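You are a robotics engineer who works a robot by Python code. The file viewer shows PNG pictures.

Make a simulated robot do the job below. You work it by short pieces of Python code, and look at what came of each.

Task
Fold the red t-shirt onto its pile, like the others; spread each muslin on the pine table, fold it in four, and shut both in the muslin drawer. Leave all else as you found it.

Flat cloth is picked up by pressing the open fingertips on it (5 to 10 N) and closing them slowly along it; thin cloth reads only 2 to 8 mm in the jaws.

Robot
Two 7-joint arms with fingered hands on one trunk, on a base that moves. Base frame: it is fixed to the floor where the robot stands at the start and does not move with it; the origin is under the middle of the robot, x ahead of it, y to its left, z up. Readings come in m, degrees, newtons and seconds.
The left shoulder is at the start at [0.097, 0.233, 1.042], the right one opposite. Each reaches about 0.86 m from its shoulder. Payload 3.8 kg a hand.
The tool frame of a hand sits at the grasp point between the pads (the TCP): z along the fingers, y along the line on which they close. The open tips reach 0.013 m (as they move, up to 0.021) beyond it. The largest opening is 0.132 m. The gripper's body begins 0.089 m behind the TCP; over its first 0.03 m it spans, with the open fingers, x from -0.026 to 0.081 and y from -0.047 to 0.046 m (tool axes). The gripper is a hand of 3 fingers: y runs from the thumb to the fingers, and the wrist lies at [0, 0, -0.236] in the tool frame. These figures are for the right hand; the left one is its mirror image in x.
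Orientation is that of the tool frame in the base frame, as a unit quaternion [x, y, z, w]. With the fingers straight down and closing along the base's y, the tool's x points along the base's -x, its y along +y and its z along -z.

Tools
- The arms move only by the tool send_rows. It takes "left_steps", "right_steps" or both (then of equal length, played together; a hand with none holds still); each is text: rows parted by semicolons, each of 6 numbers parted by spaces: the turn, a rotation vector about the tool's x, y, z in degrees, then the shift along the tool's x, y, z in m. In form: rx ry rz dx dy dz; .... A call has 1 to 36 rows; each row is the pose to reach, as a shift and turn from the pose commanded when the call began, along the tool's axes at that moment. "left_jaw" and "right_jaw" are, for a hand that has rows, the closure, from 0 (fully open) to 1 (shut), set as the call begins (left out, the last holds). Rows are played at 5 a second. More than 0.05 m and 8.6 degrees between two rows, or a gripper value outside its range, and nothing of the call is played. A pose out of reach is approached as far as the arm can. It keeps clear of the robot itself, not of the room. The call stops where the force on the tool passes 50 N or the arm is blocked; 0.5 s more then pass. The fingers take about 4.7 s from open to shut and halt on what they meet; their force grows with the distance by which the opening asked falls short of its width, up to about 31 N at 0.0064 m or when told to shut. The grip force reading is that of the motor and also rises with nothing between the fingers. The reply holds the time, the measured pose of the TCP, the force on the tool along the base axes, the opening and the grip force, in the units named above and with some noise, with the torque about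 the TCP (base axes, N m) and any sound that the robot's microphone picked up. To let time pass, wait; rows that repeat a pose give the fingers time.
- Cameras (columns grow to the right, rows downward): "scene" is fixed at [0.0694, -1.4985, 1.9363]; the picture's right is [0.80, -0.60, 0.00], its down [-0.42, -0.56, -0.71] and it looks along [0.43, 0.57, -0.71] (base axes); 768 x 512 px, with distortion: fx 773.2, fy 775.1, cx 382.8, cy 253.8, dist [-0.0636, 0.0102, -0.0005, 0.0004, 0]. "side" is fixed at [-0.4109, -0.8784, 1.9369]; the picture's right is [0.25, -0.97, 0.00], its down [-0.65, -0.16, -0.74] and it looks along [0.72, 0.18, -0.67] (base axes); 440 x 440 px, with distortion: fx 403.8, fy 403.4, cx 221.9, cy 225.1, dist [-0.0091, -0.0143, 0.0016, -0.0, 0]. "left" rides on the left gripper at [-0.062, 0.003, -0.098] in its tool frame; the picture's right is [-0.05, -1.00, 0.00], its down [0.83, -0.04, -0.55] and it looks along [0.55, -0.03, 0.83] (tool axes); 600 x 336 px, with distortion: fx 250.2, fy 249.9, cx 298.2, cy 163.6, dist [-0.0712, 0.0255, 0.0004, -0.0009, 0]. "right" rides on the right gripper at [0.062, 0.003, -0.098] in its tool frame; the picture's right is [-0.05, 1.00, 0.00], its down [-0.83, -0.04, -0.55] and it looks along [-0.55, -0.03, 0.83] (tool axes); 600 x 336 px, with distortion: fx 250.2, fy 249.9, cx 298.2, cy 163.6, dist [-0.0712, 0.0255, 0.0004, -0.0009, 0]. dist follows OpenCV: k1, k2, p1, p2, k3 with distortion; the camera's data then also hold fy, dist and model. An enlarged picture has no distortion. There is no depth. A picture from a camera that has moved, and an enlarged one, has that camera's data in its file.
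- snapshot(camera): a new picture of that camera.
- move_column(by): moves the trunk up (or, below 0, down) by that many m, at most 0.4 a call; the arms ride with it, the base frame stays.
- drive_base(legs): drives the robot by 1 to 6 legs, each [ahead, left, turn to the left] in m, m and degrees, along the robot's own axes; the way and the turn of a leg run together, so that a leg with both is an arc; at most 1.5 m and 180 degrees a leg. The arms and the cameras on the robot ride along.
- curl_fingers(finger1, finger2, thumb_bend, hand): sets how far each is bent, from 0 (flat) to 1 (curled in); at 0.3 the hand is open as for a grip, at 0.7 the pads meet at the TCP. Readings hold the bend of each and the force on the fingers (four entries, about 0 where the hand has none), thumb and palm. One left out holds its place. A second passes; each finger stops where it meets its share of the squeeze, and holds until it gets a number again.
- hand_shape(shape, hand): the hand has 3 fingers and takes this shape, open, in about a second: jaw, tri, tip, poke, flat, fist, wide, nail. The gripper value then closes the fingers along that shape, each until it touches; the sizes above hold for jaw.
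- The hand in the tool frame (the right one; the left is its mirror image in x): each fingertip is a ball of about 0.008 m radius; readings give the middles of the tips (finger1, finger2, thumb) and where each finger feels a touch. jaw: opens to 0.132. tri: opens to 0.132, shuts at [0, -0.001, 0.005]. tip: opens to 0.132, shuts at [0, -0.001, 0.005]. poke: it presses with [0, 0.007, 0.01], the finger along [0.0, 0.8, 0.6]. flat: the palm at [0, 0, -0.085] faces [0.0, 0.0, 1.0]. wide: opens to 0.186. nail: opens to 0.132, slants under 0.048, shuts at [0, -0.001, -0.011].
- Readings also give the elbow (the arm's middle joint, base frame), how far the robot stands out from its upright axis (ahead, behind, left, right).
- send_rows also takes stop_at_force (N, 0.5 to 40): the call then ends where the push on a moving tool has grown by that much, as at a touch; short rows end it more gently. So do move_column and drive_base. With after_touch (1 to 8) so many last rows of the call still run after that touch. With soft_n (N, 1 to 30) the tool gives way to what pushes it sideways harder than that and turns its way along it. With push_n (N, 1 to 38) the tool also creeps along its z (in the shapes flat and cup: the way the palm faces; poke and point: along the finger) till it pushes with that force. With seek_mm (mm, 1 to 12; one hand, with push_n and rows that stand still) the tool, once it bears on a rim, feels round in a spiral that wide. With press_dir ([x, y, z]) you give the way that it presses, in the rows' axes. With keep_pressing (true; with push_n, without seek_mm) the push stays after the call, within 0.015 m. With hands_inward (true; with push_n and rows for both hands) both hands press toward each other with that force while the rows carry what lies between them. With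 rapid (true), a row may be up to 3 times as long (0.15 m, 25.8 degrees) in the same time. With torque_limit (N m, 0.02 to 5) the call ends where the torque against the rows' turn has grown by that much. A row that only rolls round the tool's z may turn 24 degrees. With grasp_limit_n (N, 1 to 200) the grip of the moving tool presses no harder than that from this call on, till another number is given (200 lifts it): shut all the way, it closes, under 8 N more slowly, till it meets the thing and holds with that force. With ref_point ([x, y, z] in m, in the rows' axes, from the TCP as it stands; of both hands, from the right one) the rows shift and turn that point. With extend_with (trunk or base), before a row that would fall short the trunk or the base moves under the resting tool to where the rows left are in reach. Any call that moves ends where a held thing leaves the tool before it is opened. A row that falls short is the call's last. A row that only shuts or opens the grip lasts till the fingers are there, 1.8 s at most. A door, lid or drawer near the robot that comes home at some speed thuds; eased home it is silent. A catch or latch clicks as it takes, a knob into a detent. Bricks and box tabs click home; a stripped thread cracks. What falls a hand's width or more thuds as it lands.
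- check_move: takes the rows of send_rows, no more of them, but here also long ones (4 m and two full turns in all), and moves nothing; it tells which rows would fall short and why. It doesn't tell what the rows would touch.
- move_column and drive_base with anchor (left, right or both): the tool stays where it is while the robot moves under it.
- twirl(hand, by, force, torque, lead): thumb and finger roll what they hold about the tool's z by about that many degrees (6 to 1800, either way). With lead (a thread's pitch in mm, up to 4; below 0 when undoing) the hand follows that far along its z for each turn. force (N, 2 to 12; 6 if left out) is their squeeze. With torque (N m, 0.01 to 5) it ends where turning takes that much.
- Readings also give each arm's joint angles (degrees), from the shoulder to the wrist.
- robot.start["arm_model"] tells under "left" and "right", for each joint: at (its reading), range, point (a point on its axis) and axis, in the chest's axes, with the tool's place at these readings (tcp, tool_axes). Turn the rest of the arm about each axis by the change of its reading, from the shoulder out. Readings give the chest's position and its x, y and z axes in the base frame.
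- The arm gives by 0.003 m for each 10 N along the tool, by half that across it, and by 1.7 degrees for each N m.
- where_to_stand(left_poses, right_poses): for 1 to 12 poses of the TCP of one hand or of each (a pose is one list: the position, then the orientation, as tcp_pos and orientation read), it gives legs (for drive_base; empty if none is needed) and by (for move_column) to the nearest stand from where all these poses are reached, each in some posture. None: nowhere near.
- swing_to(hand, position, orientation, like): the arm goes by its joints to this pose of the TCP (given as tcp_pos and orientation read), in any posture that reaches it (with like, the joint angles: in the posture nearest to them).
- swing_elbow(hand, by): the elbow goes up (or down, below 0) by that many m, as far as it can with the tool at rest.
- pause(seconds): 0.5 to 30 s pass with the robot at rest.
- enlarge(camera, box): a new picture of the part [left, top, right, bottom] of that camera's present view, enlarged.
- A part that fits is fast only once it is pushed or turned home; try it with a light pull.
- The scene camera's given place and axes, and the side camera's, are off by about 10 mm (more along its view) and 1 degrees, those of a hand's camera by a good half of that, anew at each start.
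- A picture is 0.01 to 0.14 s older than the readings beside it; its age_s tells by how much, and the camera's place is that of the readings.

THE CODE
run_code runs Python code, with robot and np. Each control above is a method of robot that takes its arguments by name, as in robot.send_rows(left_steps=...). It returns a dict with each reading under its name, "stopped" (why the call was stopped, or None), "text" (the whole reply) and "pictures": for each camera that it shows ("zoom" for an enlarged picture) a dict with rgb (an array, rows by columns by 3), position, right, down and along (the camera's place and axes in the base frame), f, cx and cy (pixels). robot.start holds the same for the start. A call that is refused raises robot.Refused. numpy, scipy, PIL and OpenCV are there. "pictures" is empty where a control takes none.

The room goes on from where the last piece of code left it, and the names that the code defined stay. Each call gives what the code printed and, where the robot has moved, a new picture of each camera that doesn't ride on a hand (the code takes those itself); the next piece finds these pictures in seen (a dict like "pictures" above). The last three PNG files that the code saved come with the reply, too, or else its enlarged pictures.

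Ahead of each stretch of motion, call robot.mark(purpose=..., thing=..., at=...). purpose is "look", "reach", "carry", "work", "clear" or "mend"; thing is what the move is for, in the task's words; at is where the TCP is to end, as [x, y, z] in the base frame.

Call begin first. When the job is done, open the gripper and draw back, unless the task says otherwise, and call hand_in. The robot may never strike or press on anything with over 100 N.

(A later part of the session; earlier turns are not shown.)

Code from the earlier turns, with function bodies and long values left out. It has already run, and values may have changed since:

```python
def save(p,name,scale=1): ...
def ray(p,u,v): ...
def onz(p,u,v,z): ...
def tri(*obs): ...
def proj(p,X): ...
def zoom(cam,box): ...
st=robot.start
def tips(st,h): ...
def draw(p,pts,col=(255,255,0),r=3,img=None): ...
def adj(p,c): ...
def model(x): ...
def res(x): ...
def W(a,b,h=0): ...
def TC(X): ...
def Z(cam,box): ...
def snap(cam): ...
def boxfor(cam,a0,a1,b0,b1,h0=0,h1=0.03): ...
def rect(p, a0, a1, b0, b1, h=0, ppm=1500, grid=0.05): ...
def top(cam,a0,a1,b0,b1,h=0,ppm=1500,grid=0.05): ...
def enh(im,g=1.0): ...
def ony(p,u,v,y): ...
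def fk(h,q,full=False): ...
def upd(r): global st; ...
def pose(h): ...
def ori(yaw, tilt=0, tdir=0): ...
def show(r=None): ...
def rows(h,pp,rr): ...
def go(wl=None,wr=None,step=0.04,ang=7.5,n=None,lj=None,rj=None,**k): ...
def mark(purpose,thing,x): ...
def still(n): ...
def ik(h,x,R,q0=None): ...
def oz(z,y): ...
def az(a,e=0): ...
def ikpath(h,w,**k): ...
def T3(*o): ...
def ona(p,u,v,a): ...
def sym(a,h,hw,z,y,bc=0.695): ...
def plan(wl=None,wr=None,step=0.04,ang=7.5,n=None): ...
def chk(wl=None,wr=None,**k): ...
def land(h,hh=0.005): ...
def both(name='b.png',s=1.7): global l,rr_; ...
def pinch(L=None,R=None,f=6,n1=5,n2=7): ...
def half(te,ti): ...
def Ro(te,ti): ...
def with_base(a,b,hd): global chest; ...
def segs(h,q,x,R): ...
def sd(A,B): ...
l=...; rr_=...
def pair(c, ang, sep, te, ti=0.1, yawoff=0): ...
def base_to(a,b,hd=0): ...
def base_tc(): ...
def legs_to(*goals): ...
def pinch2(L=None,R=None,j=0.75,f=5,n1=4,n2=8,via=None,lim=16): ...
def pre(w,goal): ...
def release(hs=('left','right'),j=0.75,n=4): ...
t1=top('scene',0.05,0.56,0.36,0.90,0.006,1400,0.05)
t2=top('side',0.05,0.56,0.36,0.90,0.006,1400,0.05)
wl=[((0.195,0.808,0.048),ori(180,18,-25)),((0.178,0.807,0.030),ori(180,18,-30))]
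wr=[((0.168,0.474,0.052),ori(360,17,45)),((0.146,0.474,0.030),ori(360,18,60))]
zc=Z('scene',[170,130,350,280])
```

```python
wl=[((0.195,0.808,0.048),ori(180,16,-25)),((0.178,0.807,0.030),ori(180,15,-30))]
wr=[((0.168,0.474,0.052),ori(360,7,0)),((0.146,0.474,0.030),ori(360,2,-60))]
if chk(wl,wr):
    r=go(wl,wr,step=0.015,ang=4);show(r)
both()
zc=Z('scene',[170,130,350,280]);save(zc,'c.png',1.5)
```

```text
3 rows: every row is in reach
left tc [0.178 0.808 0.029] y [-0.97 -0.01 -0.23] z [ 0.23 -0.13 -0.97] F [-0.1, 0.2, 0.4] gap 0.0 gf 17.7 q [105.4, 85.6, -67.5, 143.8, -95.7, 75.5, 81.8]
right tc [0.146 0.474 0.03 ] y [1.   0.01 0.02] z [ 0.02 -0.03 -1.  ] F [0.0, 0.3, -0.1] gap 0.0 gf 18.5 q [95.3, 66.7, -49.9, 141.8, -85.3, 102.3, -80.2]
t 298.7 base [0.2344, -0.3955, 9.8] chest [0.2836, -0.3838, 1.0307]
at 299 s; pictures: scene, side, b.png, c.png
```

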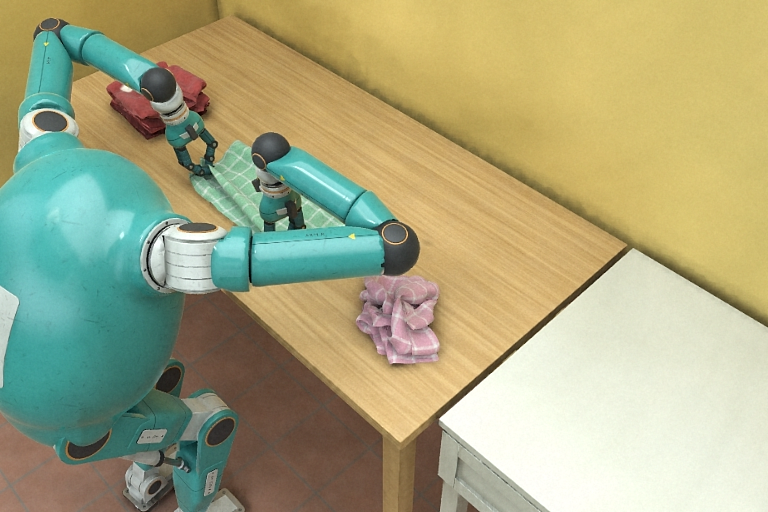

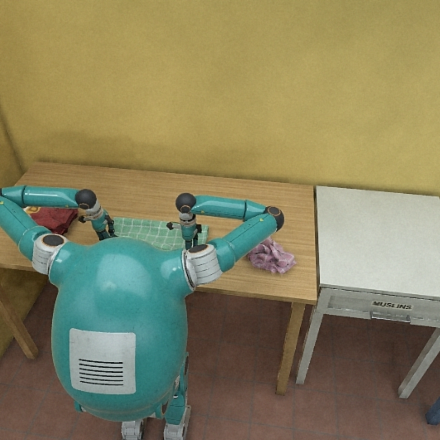

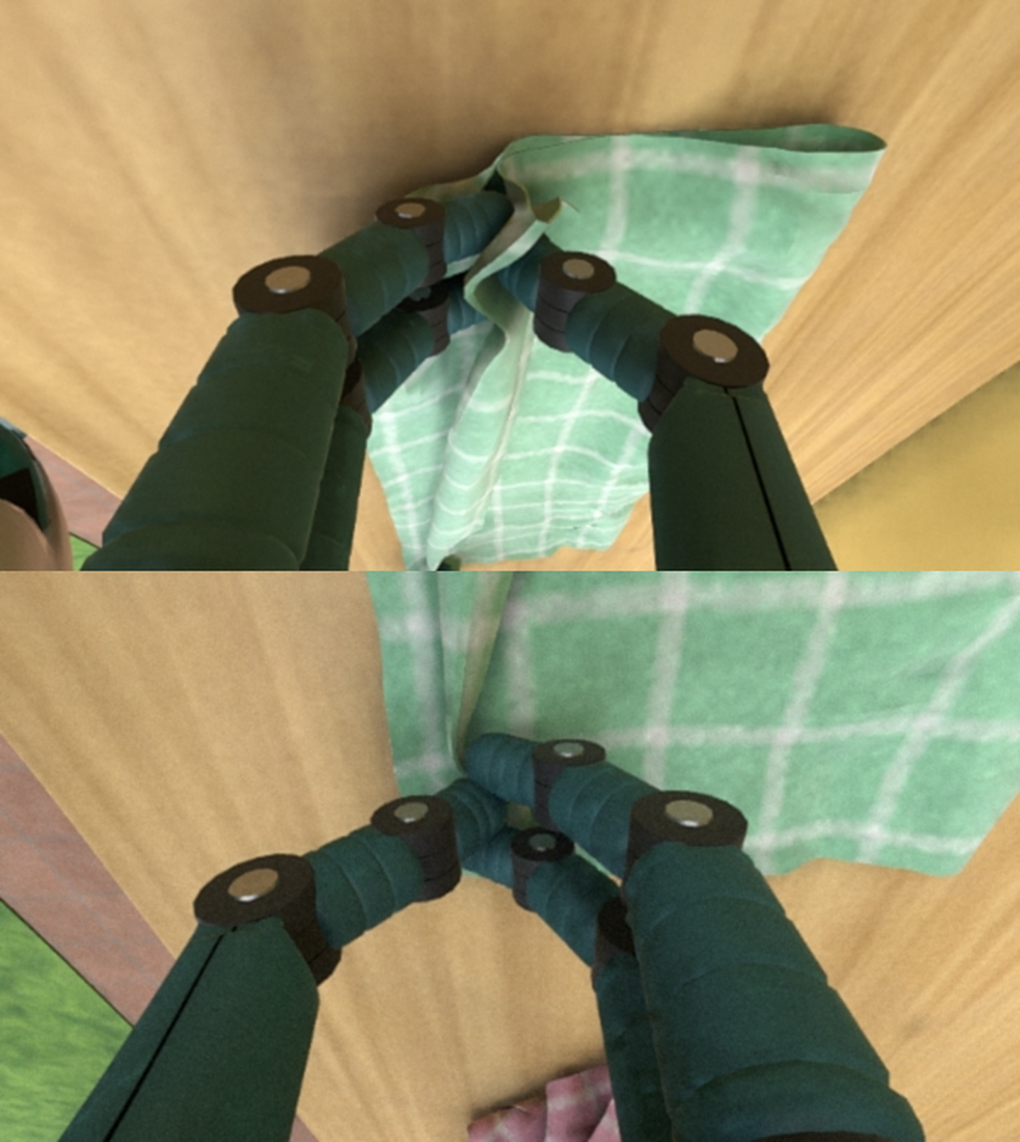

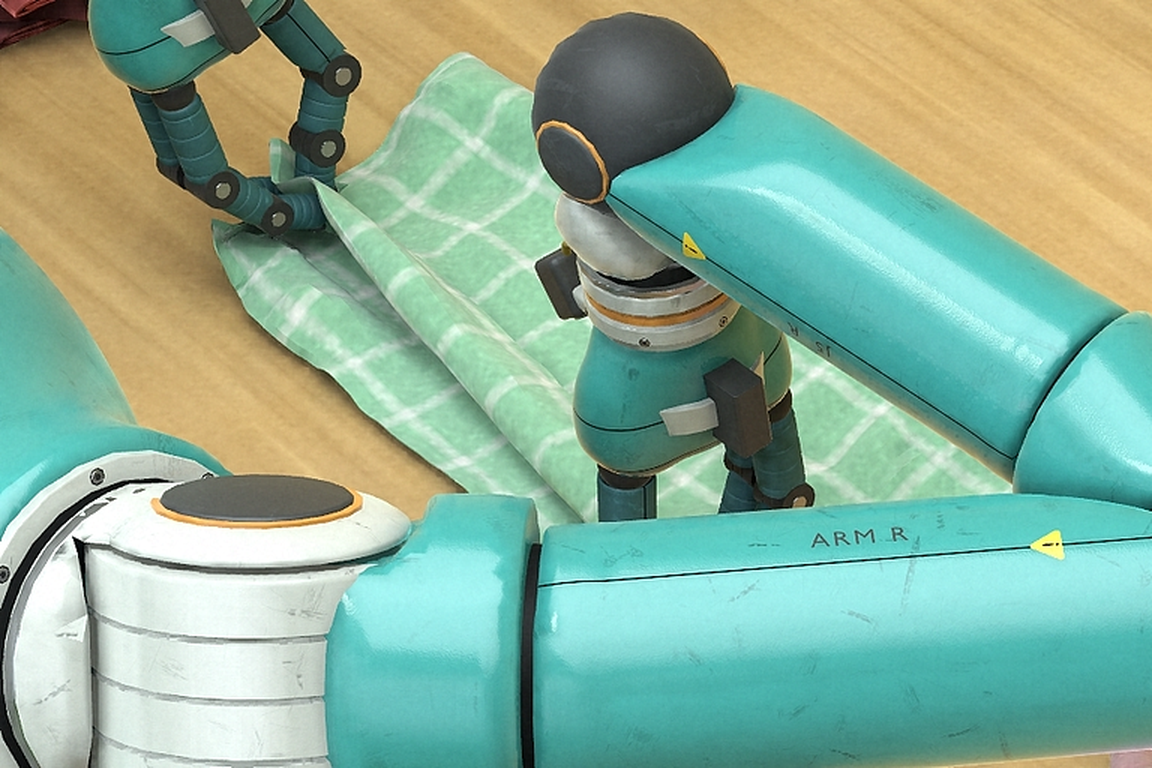

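```python
t2=top('side',0.05,0.40,0.36,0.90,0.012,1400,0.05);save(t2,'a.png')
wl=[((0.168,0.807,0.042),ori(180,10,-30)),((0.152,0.80,0.075),ori(178,3,-30))]
wr=[((0.142,0.474,0.045),ori(360,1,-60)),((0.14,0.474,0.075),ori(358,2,-120))]
if chk(wl,wr):
    mark('clear','green muslin',(0.14,0.474,0.075))
    release(j=0.78,n=3)
    r=go(wl,wr,step=0.015,ang=4);show(r)
both()
t1=top('scene',0.05,0.40,0.36,0.90,0.012,1400,0.05);t2=top('side',0.05,0.40,0.36,0.90,0.012,1400,0.05)
save(np.hstack([t1,t2]),'c.png')
```

```text
2 rows: every row is in reach
left tc [0.152 0.801 0.075] y [-1.    0.04 -0.04] z [ 0.04 -0.03 -1.  ] F [-0.1, 0.2, 0.1] gap 0.0301 gf 0.0 q [114.9, 79.3, -65.0, 138.0, -76.7, 88.6, 80.3]
right tc [0.14  0.474 0.074] y [ 1.   -0.04 -0.02] z [-0.02 -0.04 -1.  ] F [0.0, -0.1, 0.0] gap 0.0297 gf 0.0 q [104.3, 69.3, -50.0, 139.9, -74.3, 101.7, -77.6]
t 301.4 base [0.2344, -0.3955, 9.8] chest [0.2836, -0.3837, 1.0307]
at 302 s; pictures: scene, side, a.png, b.png, c.png
```

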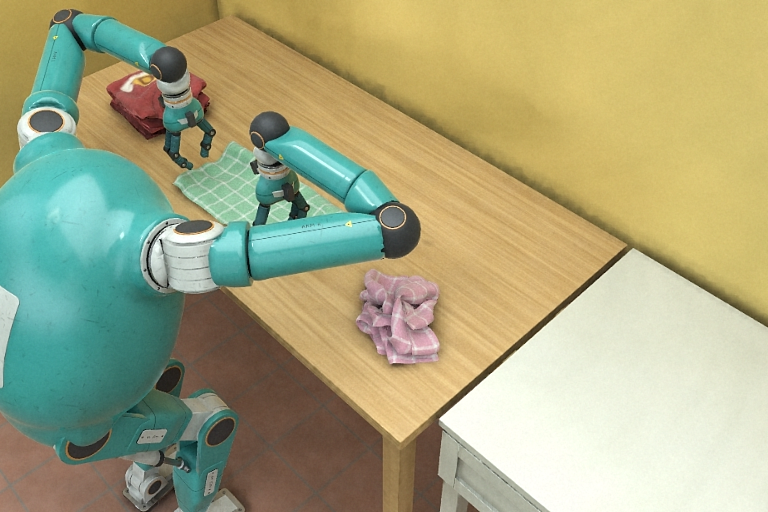

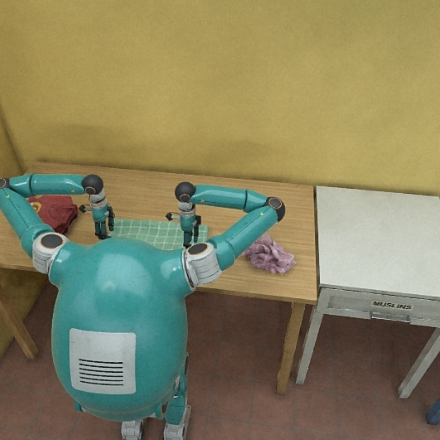

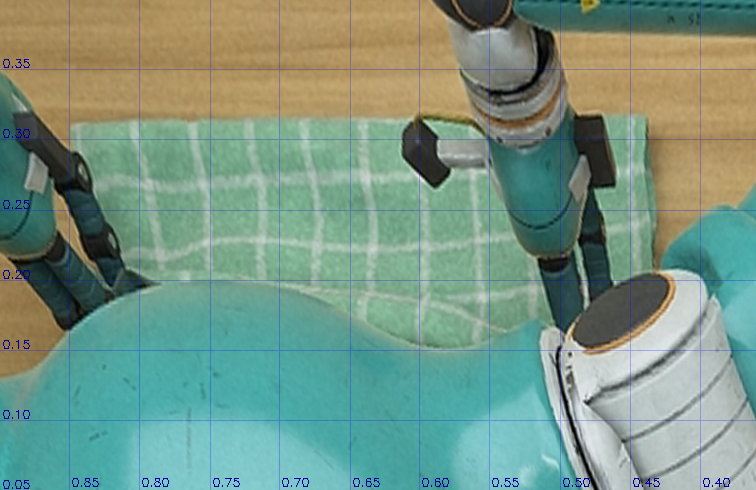

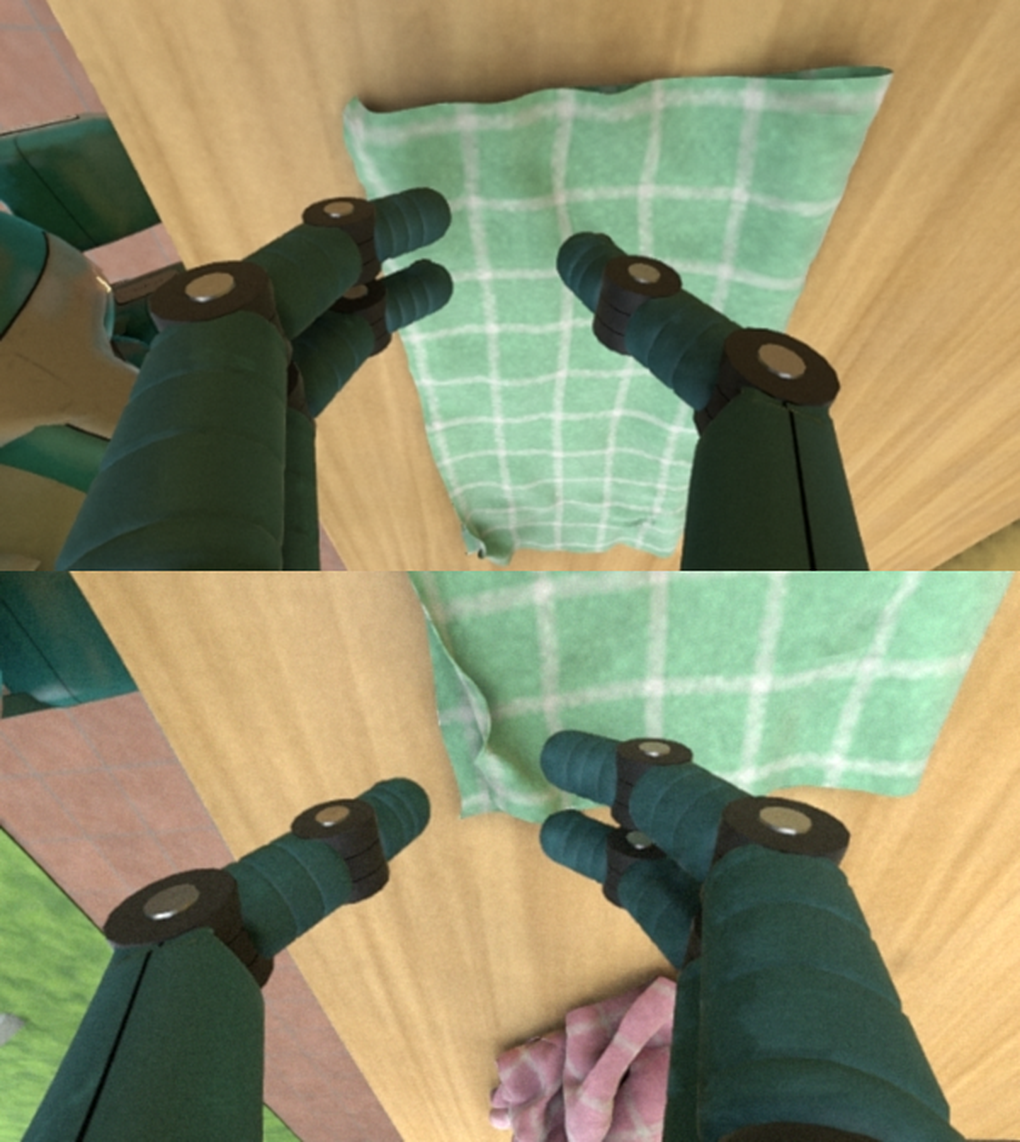

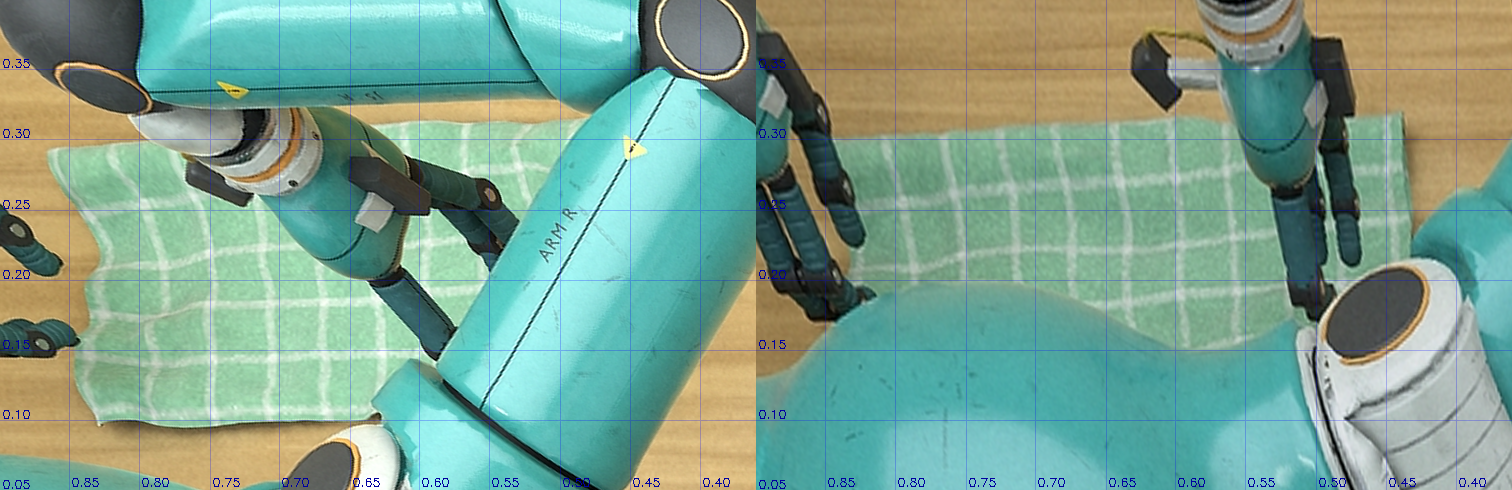

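```python
zc=Z('scene',[165,135,275,235]);save(zc,'c.png',1.5)
zr=zoom('right',[220,0,400,170]);zl=zoom('left',[180,10,560,140]);save(np.vstack([zl['rgb'],zr['rgb']]),'a.png',1.7)
save(np.hstack([rect(l,0.06,0.36,0.62,0.90,0.012,2000,0.02),rect(rr_,0.06,0.36,0.38,0.60,0.012,2000,0.02)]),'b.png',1.3)
```

```text
at 302 s; pictures: c.png, a.png, b.png
```

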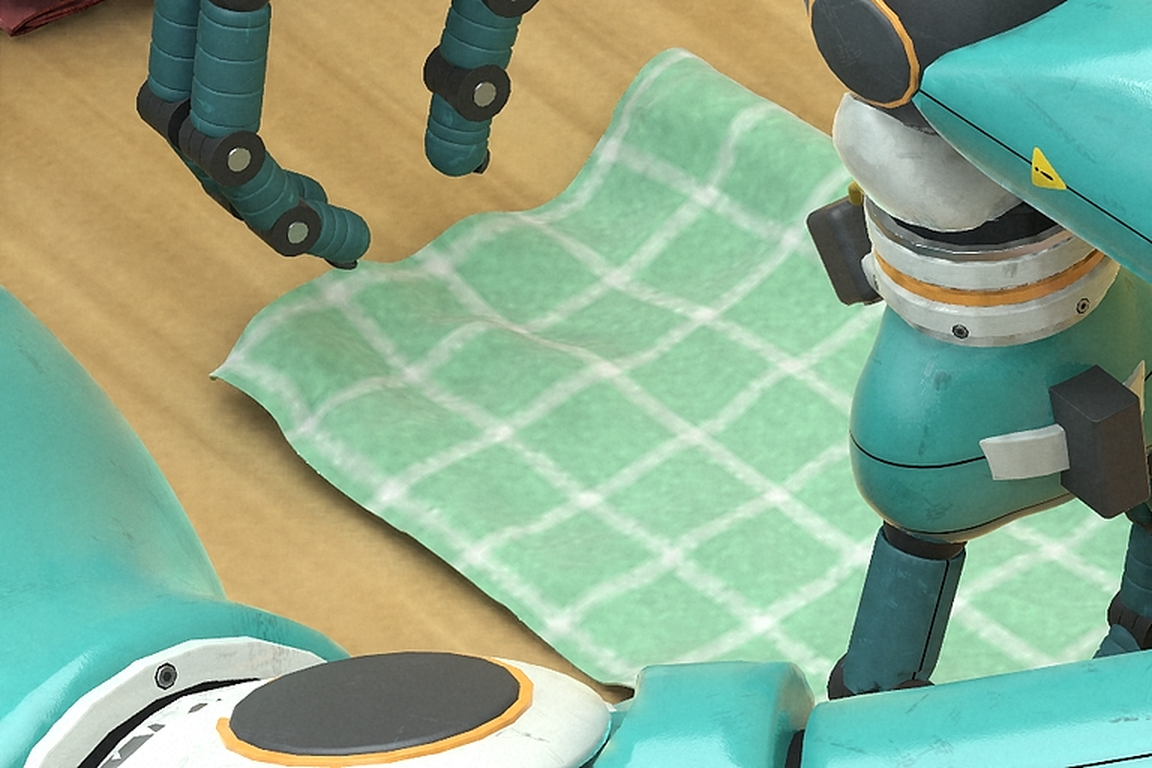

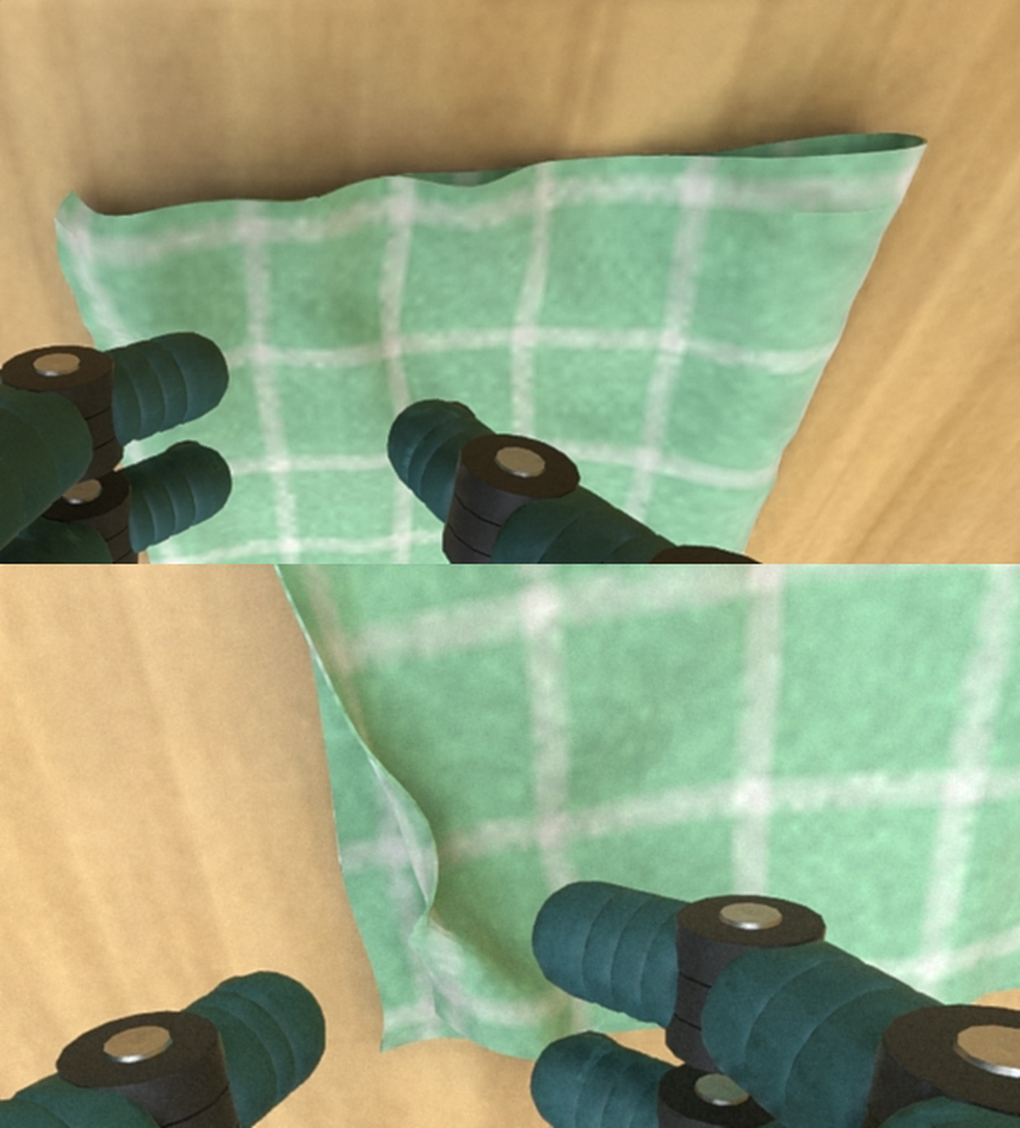

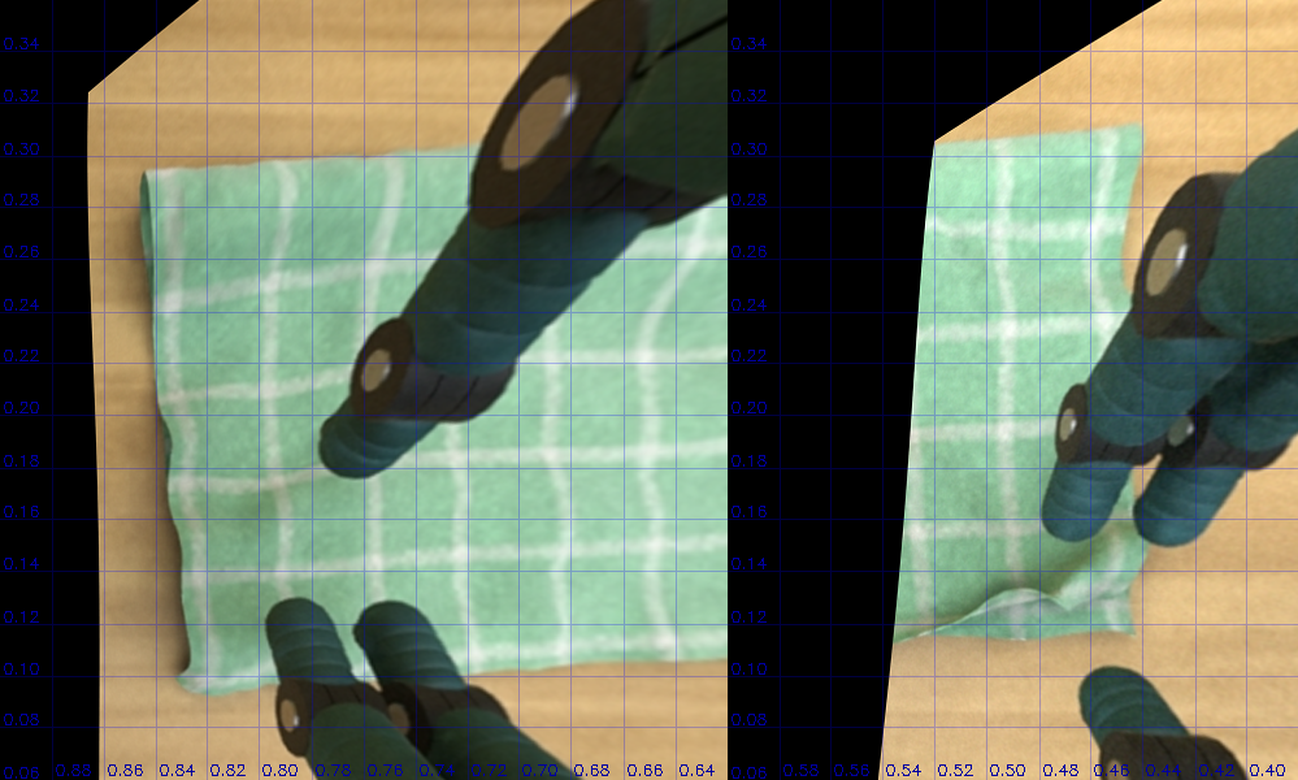

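```python
wl=[((0.15,0.66,0.10),ori(130)),((0.146,0.482,0.07),ori(72))]
wr=[((0.25,0.46,0.10),ori(305)),((0.288,0.482,0.07),ori(252))]
fl=[((0.146,0.48,0.02),ori(72)),((0.143,0.55,0.10),ori(74,8,90)),((0.137,0.68,0.11),ori(74,14,90)),((0.13,0.785,0.04),ori(74,20,90))]
fr=[((0.288,0.48,0.02),ori(252)),((0.286,0.55,0.10),ori(254,10,120)),((0.28,0.68,0.11),ori(254,17,120)),((0.274,0.79,0.04),ori(254,23,115))]
print(chk(wl+fl,wr+fr))
```

```text
26 rows: every row is in reach
True
at 302 s; pictures: scene, side
```

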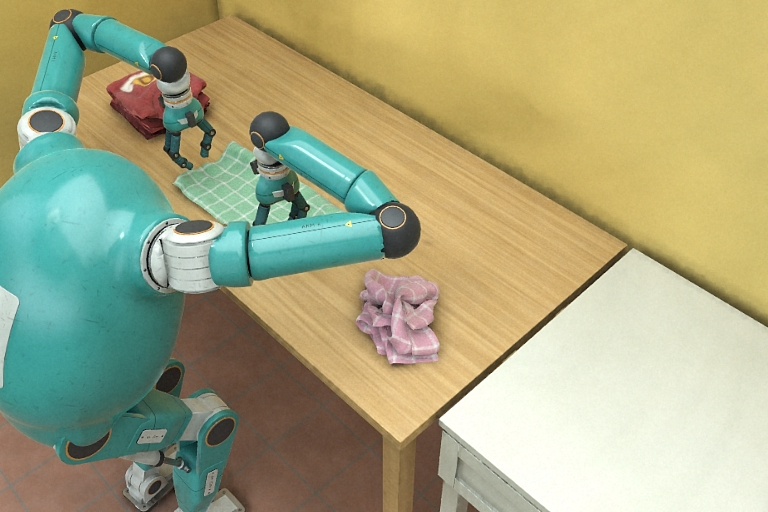

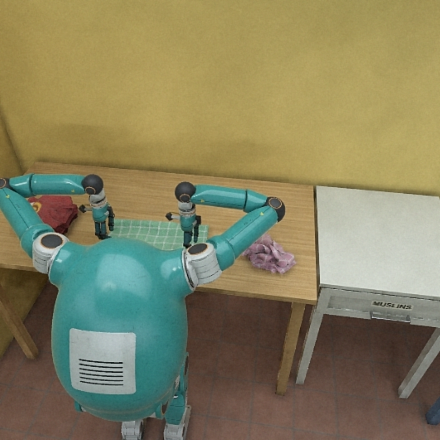

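```python
wl=[((0.145,0.66,0.095),ori(145)),((0.143,0.482,0.065),ori(108))]
wr=[((0.25,0.465,0.095),ori(318)),((0.29,0.482,0.065),ori(288))]
if chk(wl,wr):
    mark('reach','green muslin',(0.286,0.48,0.018))
    r=go(wl,wr,lj=0.66,rj=0.66);show(r)
both()
zs=Z('side',[150,170,250,270]);save(zs,'a.png',2)
save(np.hstack([rect(l,0.08,0.34,0.40,0.56,0.012,2500,0.02),rect(rr_,0.08,0.34,0.40,0.56,0.012,2500,0.02)]),'c.png',1.3)
```

```text
11 rows: every row is in reach
left tc [0.143 0.481 0.065] y [-0.31  0.95 -0.  ] z [ 0. -0. -1.] F [-0.2, 0.2, 0.1] gap 0.0455 gf 0.0 q [129.1, 16.5, -71.9, 96.5, -82.8, 92.3, 32.4]
right tc [0.29  0.482 0.066] y [ 0.31 -0.95 -0.  ] z [-0.  0. -1.] F [-0.3, 0.0, -0.3] gap 0.0451 gf 0.0 q [105.8, 65.2, -57.2, 110.5, -85.1, 100.2, -34.4]
t 304.6 base [0.2344, -0.3955, 9.8] chest [0.2834, -0.3838, 1.0312]
at 305 s; pictures: scene, side, b.png, a.png, c.png
```

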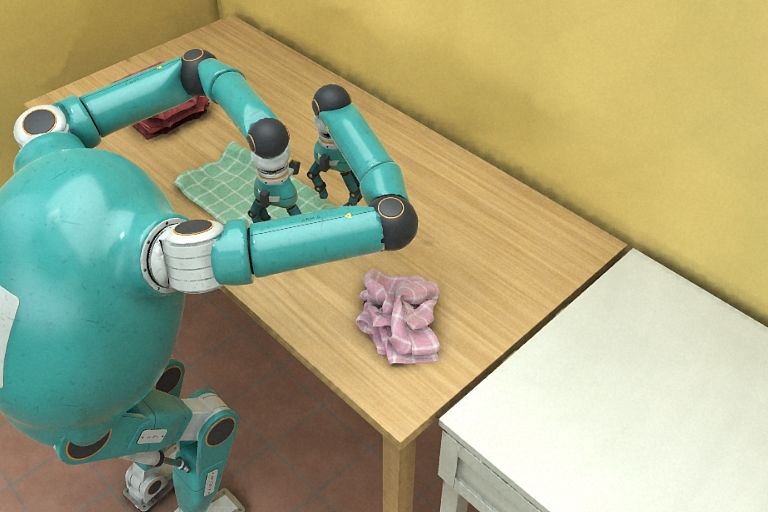

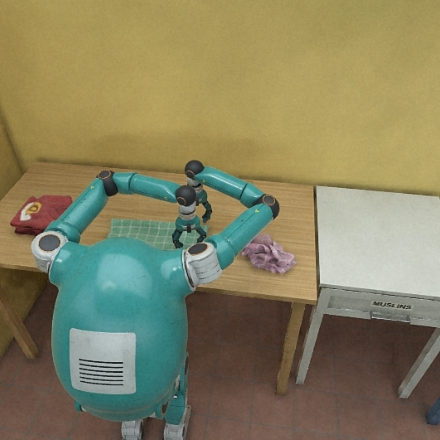

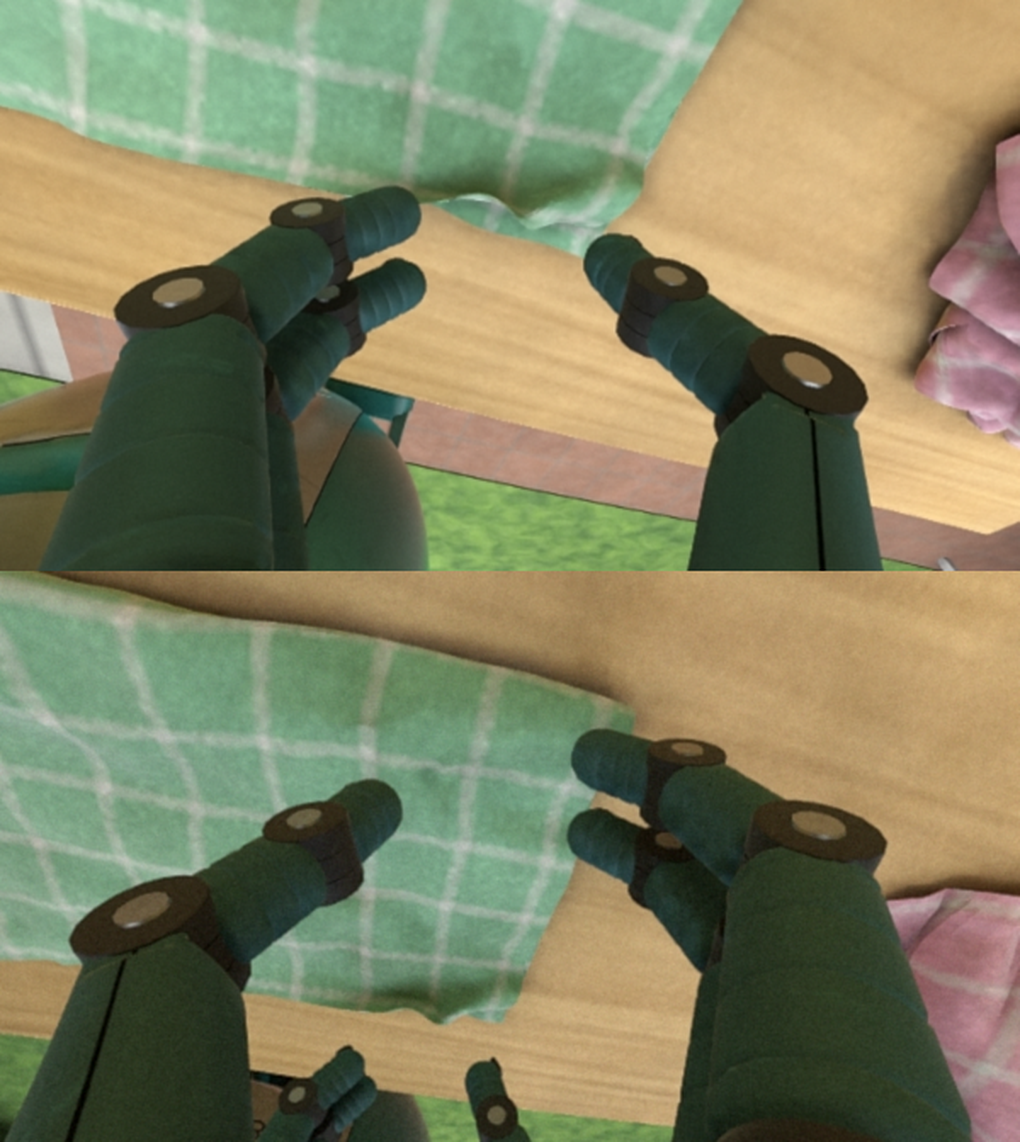

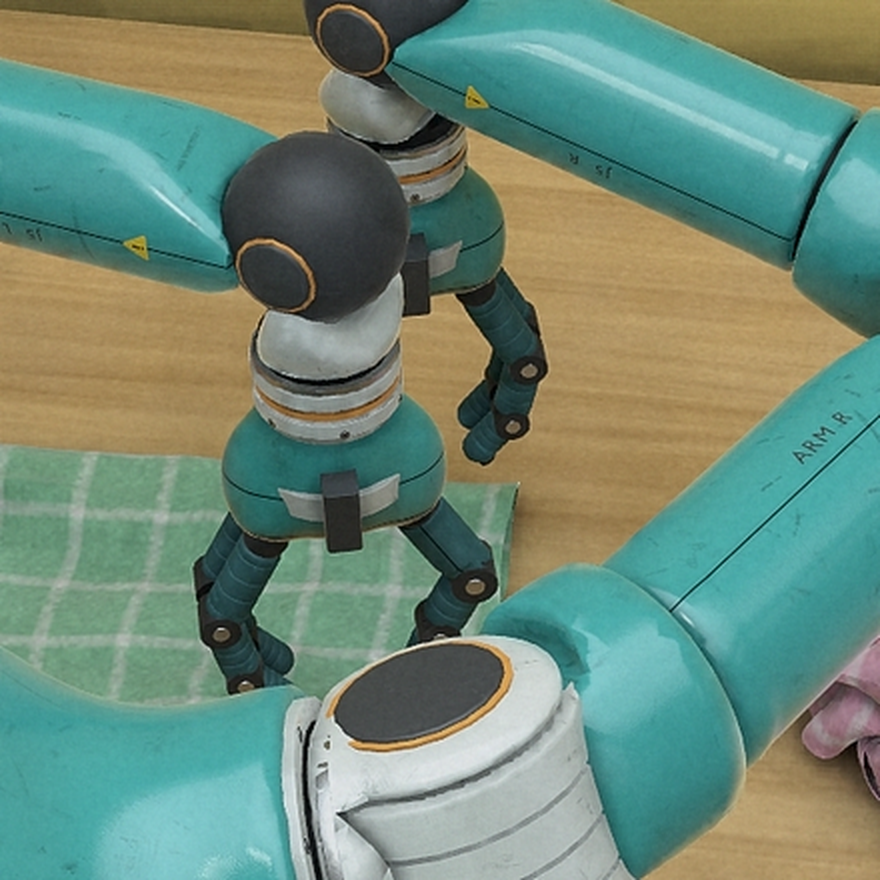

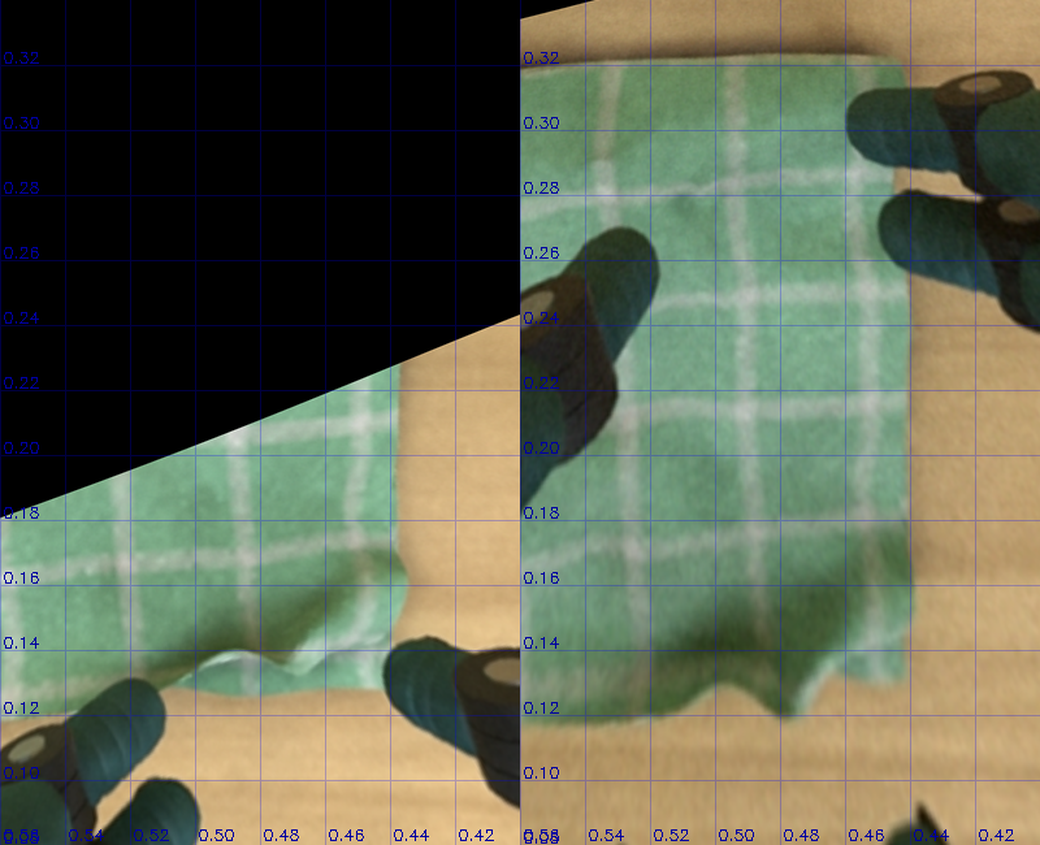

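```python
def ridge(L=None,R=None,f=7,n1=5,n2=9,lim=18,**k):
    hs=[h for h,x in(('left',L),('right',R)) if x]
    r=go(L,R,step=0.015,**k)
    r=upd(robot.send_rows(**{h+'_steps':still(n1) for h in hs},push_n=f))
    print('pressed',[(TC(pose(h)[0]).round(3),st[h+'_wrist_force']) for h in hs])
    global zz;zz=[zoom(h,[200,80,400,210])['rgb'] for h in hs]
    r=upd(robot.send_rows(**{h+'_steps':still(n2) for h in hs},**{h+'_jaw':1 for h in hs},grasp_limit_n=lim));show(r)
    for h in hs:print(st[h+'_fingertips'])
    save(np.hstack([np.vstack(zz),np.vstack([zoom(h,[200,80,400,210])['rgb'] for h in hs])]),'a.png',1.2)
ridge([((0.155,0.479,0.045),ori(108)),((0.156,0.479,0.021),ori(108))],[((0.294,0.481,0.045),ori(288)),((0.294,0.481,0.021),ori(288))])
t1=top('scene',0.05,0.40,0.36,0.90,0.012,1400,0.05);t2=top('side',0.05,0.40,0.36,0.90,0.012,1400,0.05)
save(np.hstack([t1,t2]),'c.png')
```

```text
pressed [(array([0.155, 0.48 , 0.017]), [0.5, 0.9, 7.6]), (array([0.294, 0.48 , 0.016]), [-0.2, -0.9, 7.4])]
left tc [0.155 0.48  0.017] y [-0.31  0.95  0.  ] z [-0.  0. -1.] F [0.0, 1.2, 6.4] gap 0.0042 gf 18.0 q [124.9, 15.3, -76.0, 94.5, -87.2, 89.0, 30.3]
right tc [0.294 0.482 0.016] y [ 0.31 -0.95 -0.  ] z [ 0.  0. -1.] F [-0.4, -0.3, 7.0] gap 0.0022 gf 18.1 q [100.6, 64.4, -59.4, 111.0, -90.8, 95.6, -34.9]
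t 311.6 base [0.2344, -0.3955, 9.8] chest [0.2827, -0.3838, 1.031]
[[-0.0124, 0.0066, 0.005], [0.0118, 0.0118, 0.0038], [0.0001, -0.0087, 0.0026]]
[[0.0127, 0.0076, 0.005], [-0.0111, 0.0082, 0.0039], [0.0008, -0.0107, 0.0029]]
at 312 s; pictures: scene, side, a.png, c.png
```

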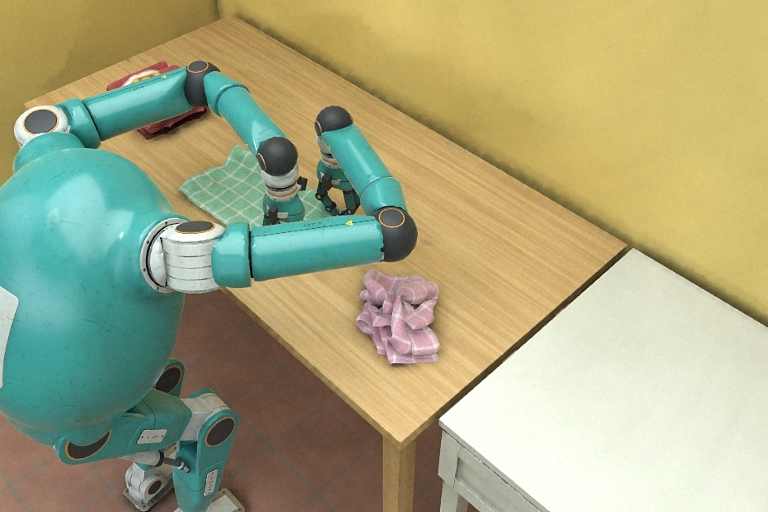

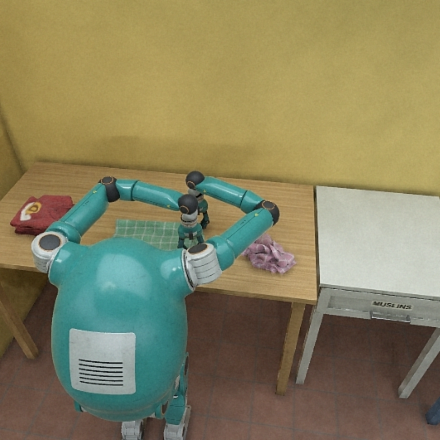

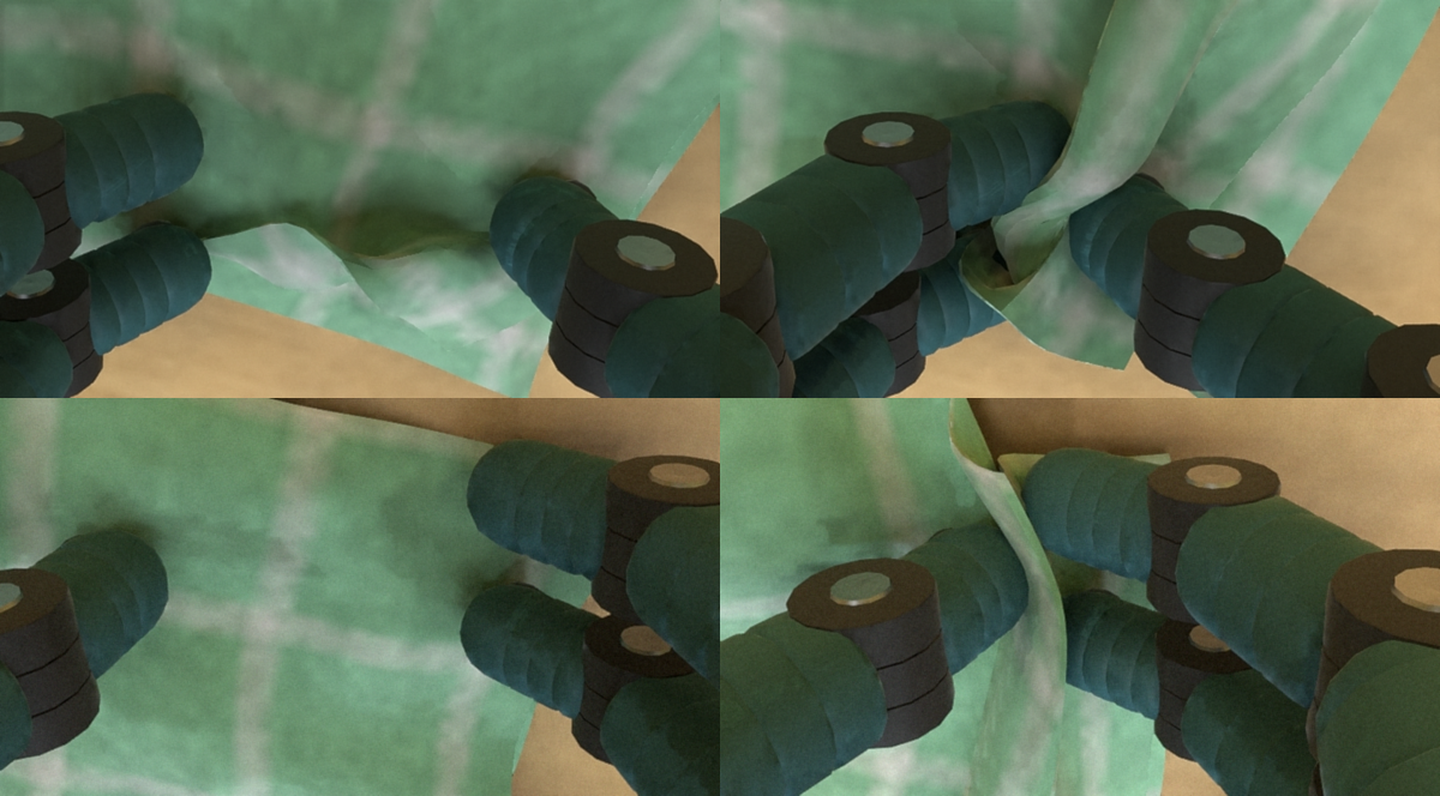

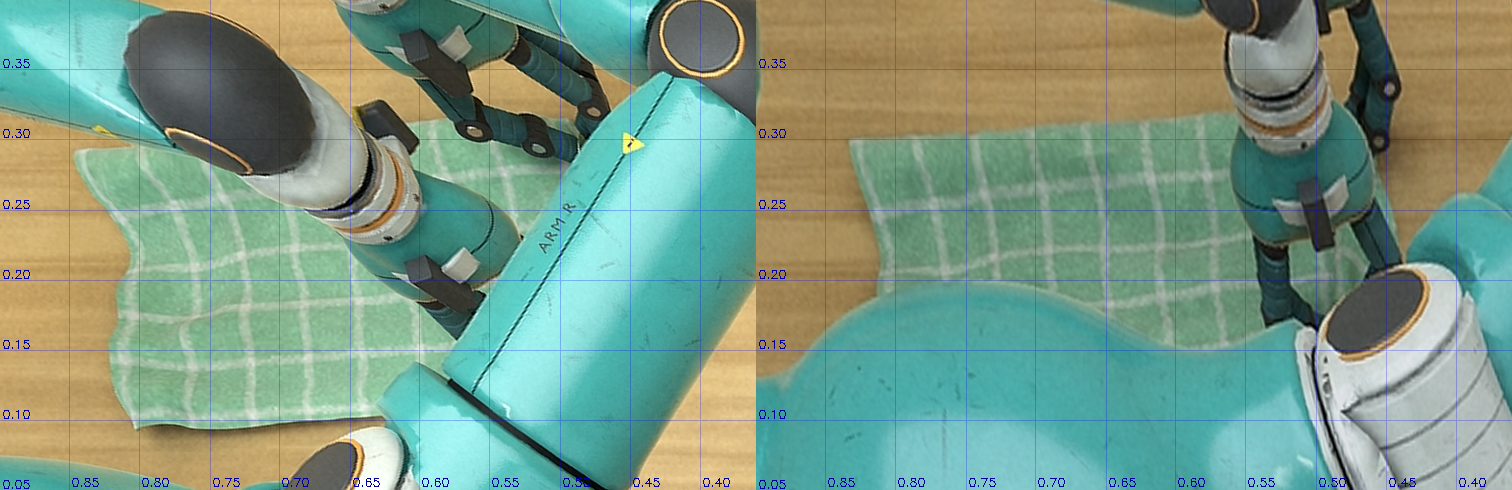

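```python
fl=[((0.155,0.488,0.055),ori(108,2,90)),((0.151,0.545,0.105),ori(109,8,90)),((0.146,0.625,0.115),ori(110,16,92)),((0.141,0.70,0.08),ori(111,23,95))]
fr=[((0.294,0.490,0.055),ori(288,2,90)),((0.290,0.551,0.105),ori(289,9,100)),((0.285,0.638,0.115),ori(290,17,104)),((0.279,0.718,0.08),ori(291,24,105))]
el=[((0.138,0.744,0.038),ori(112,28,97))];er=[((0.275,0.764,0.038),ori(292,29,106))]
if chk(fl+el,fr+er):
    mark('work','green muslin',(0.275,0.764,0.038))
    r=go(fl,fr,step=0.02);show(r)
both()
t1=top('scene',0.05,0.40,0.36,0.90,0.012,1400,0.05);t2=top('side',0.05,0.40,0.36,0.90,0.012,1400,0.05)
save(np.hstack([t1,t2]),'c.png')
```

```text
9 rows: every row is in reach
left tc [0.141 0.7   0.076] y [-0.35  0.86  0.37] z [-0.04  0.38 -0.92] F [1.1, 0.6, -0.2] gap 0.0033 gf 18.2 q [136.7, 41.4, -86.1, 119.0, -68.4, 99.1, 31.8]
right tc [0.28  0.718 0.076] y [ 0.33 -0.85 -0.4 ] z [-0.1   0.39 -0.92] F [-1.8, -0.4, 0.1] gap 0.002 gf 18.0 q [108.8, 38.1, -55.1, 93.1, -86.1, 84.8, -29.3]
t 315.2 base [0.2344, -0.3955, 9.8] chest [0.2835, -0.3837, 1.0307]
at 315 s; pictures: scene, side, b.png, c.png
```

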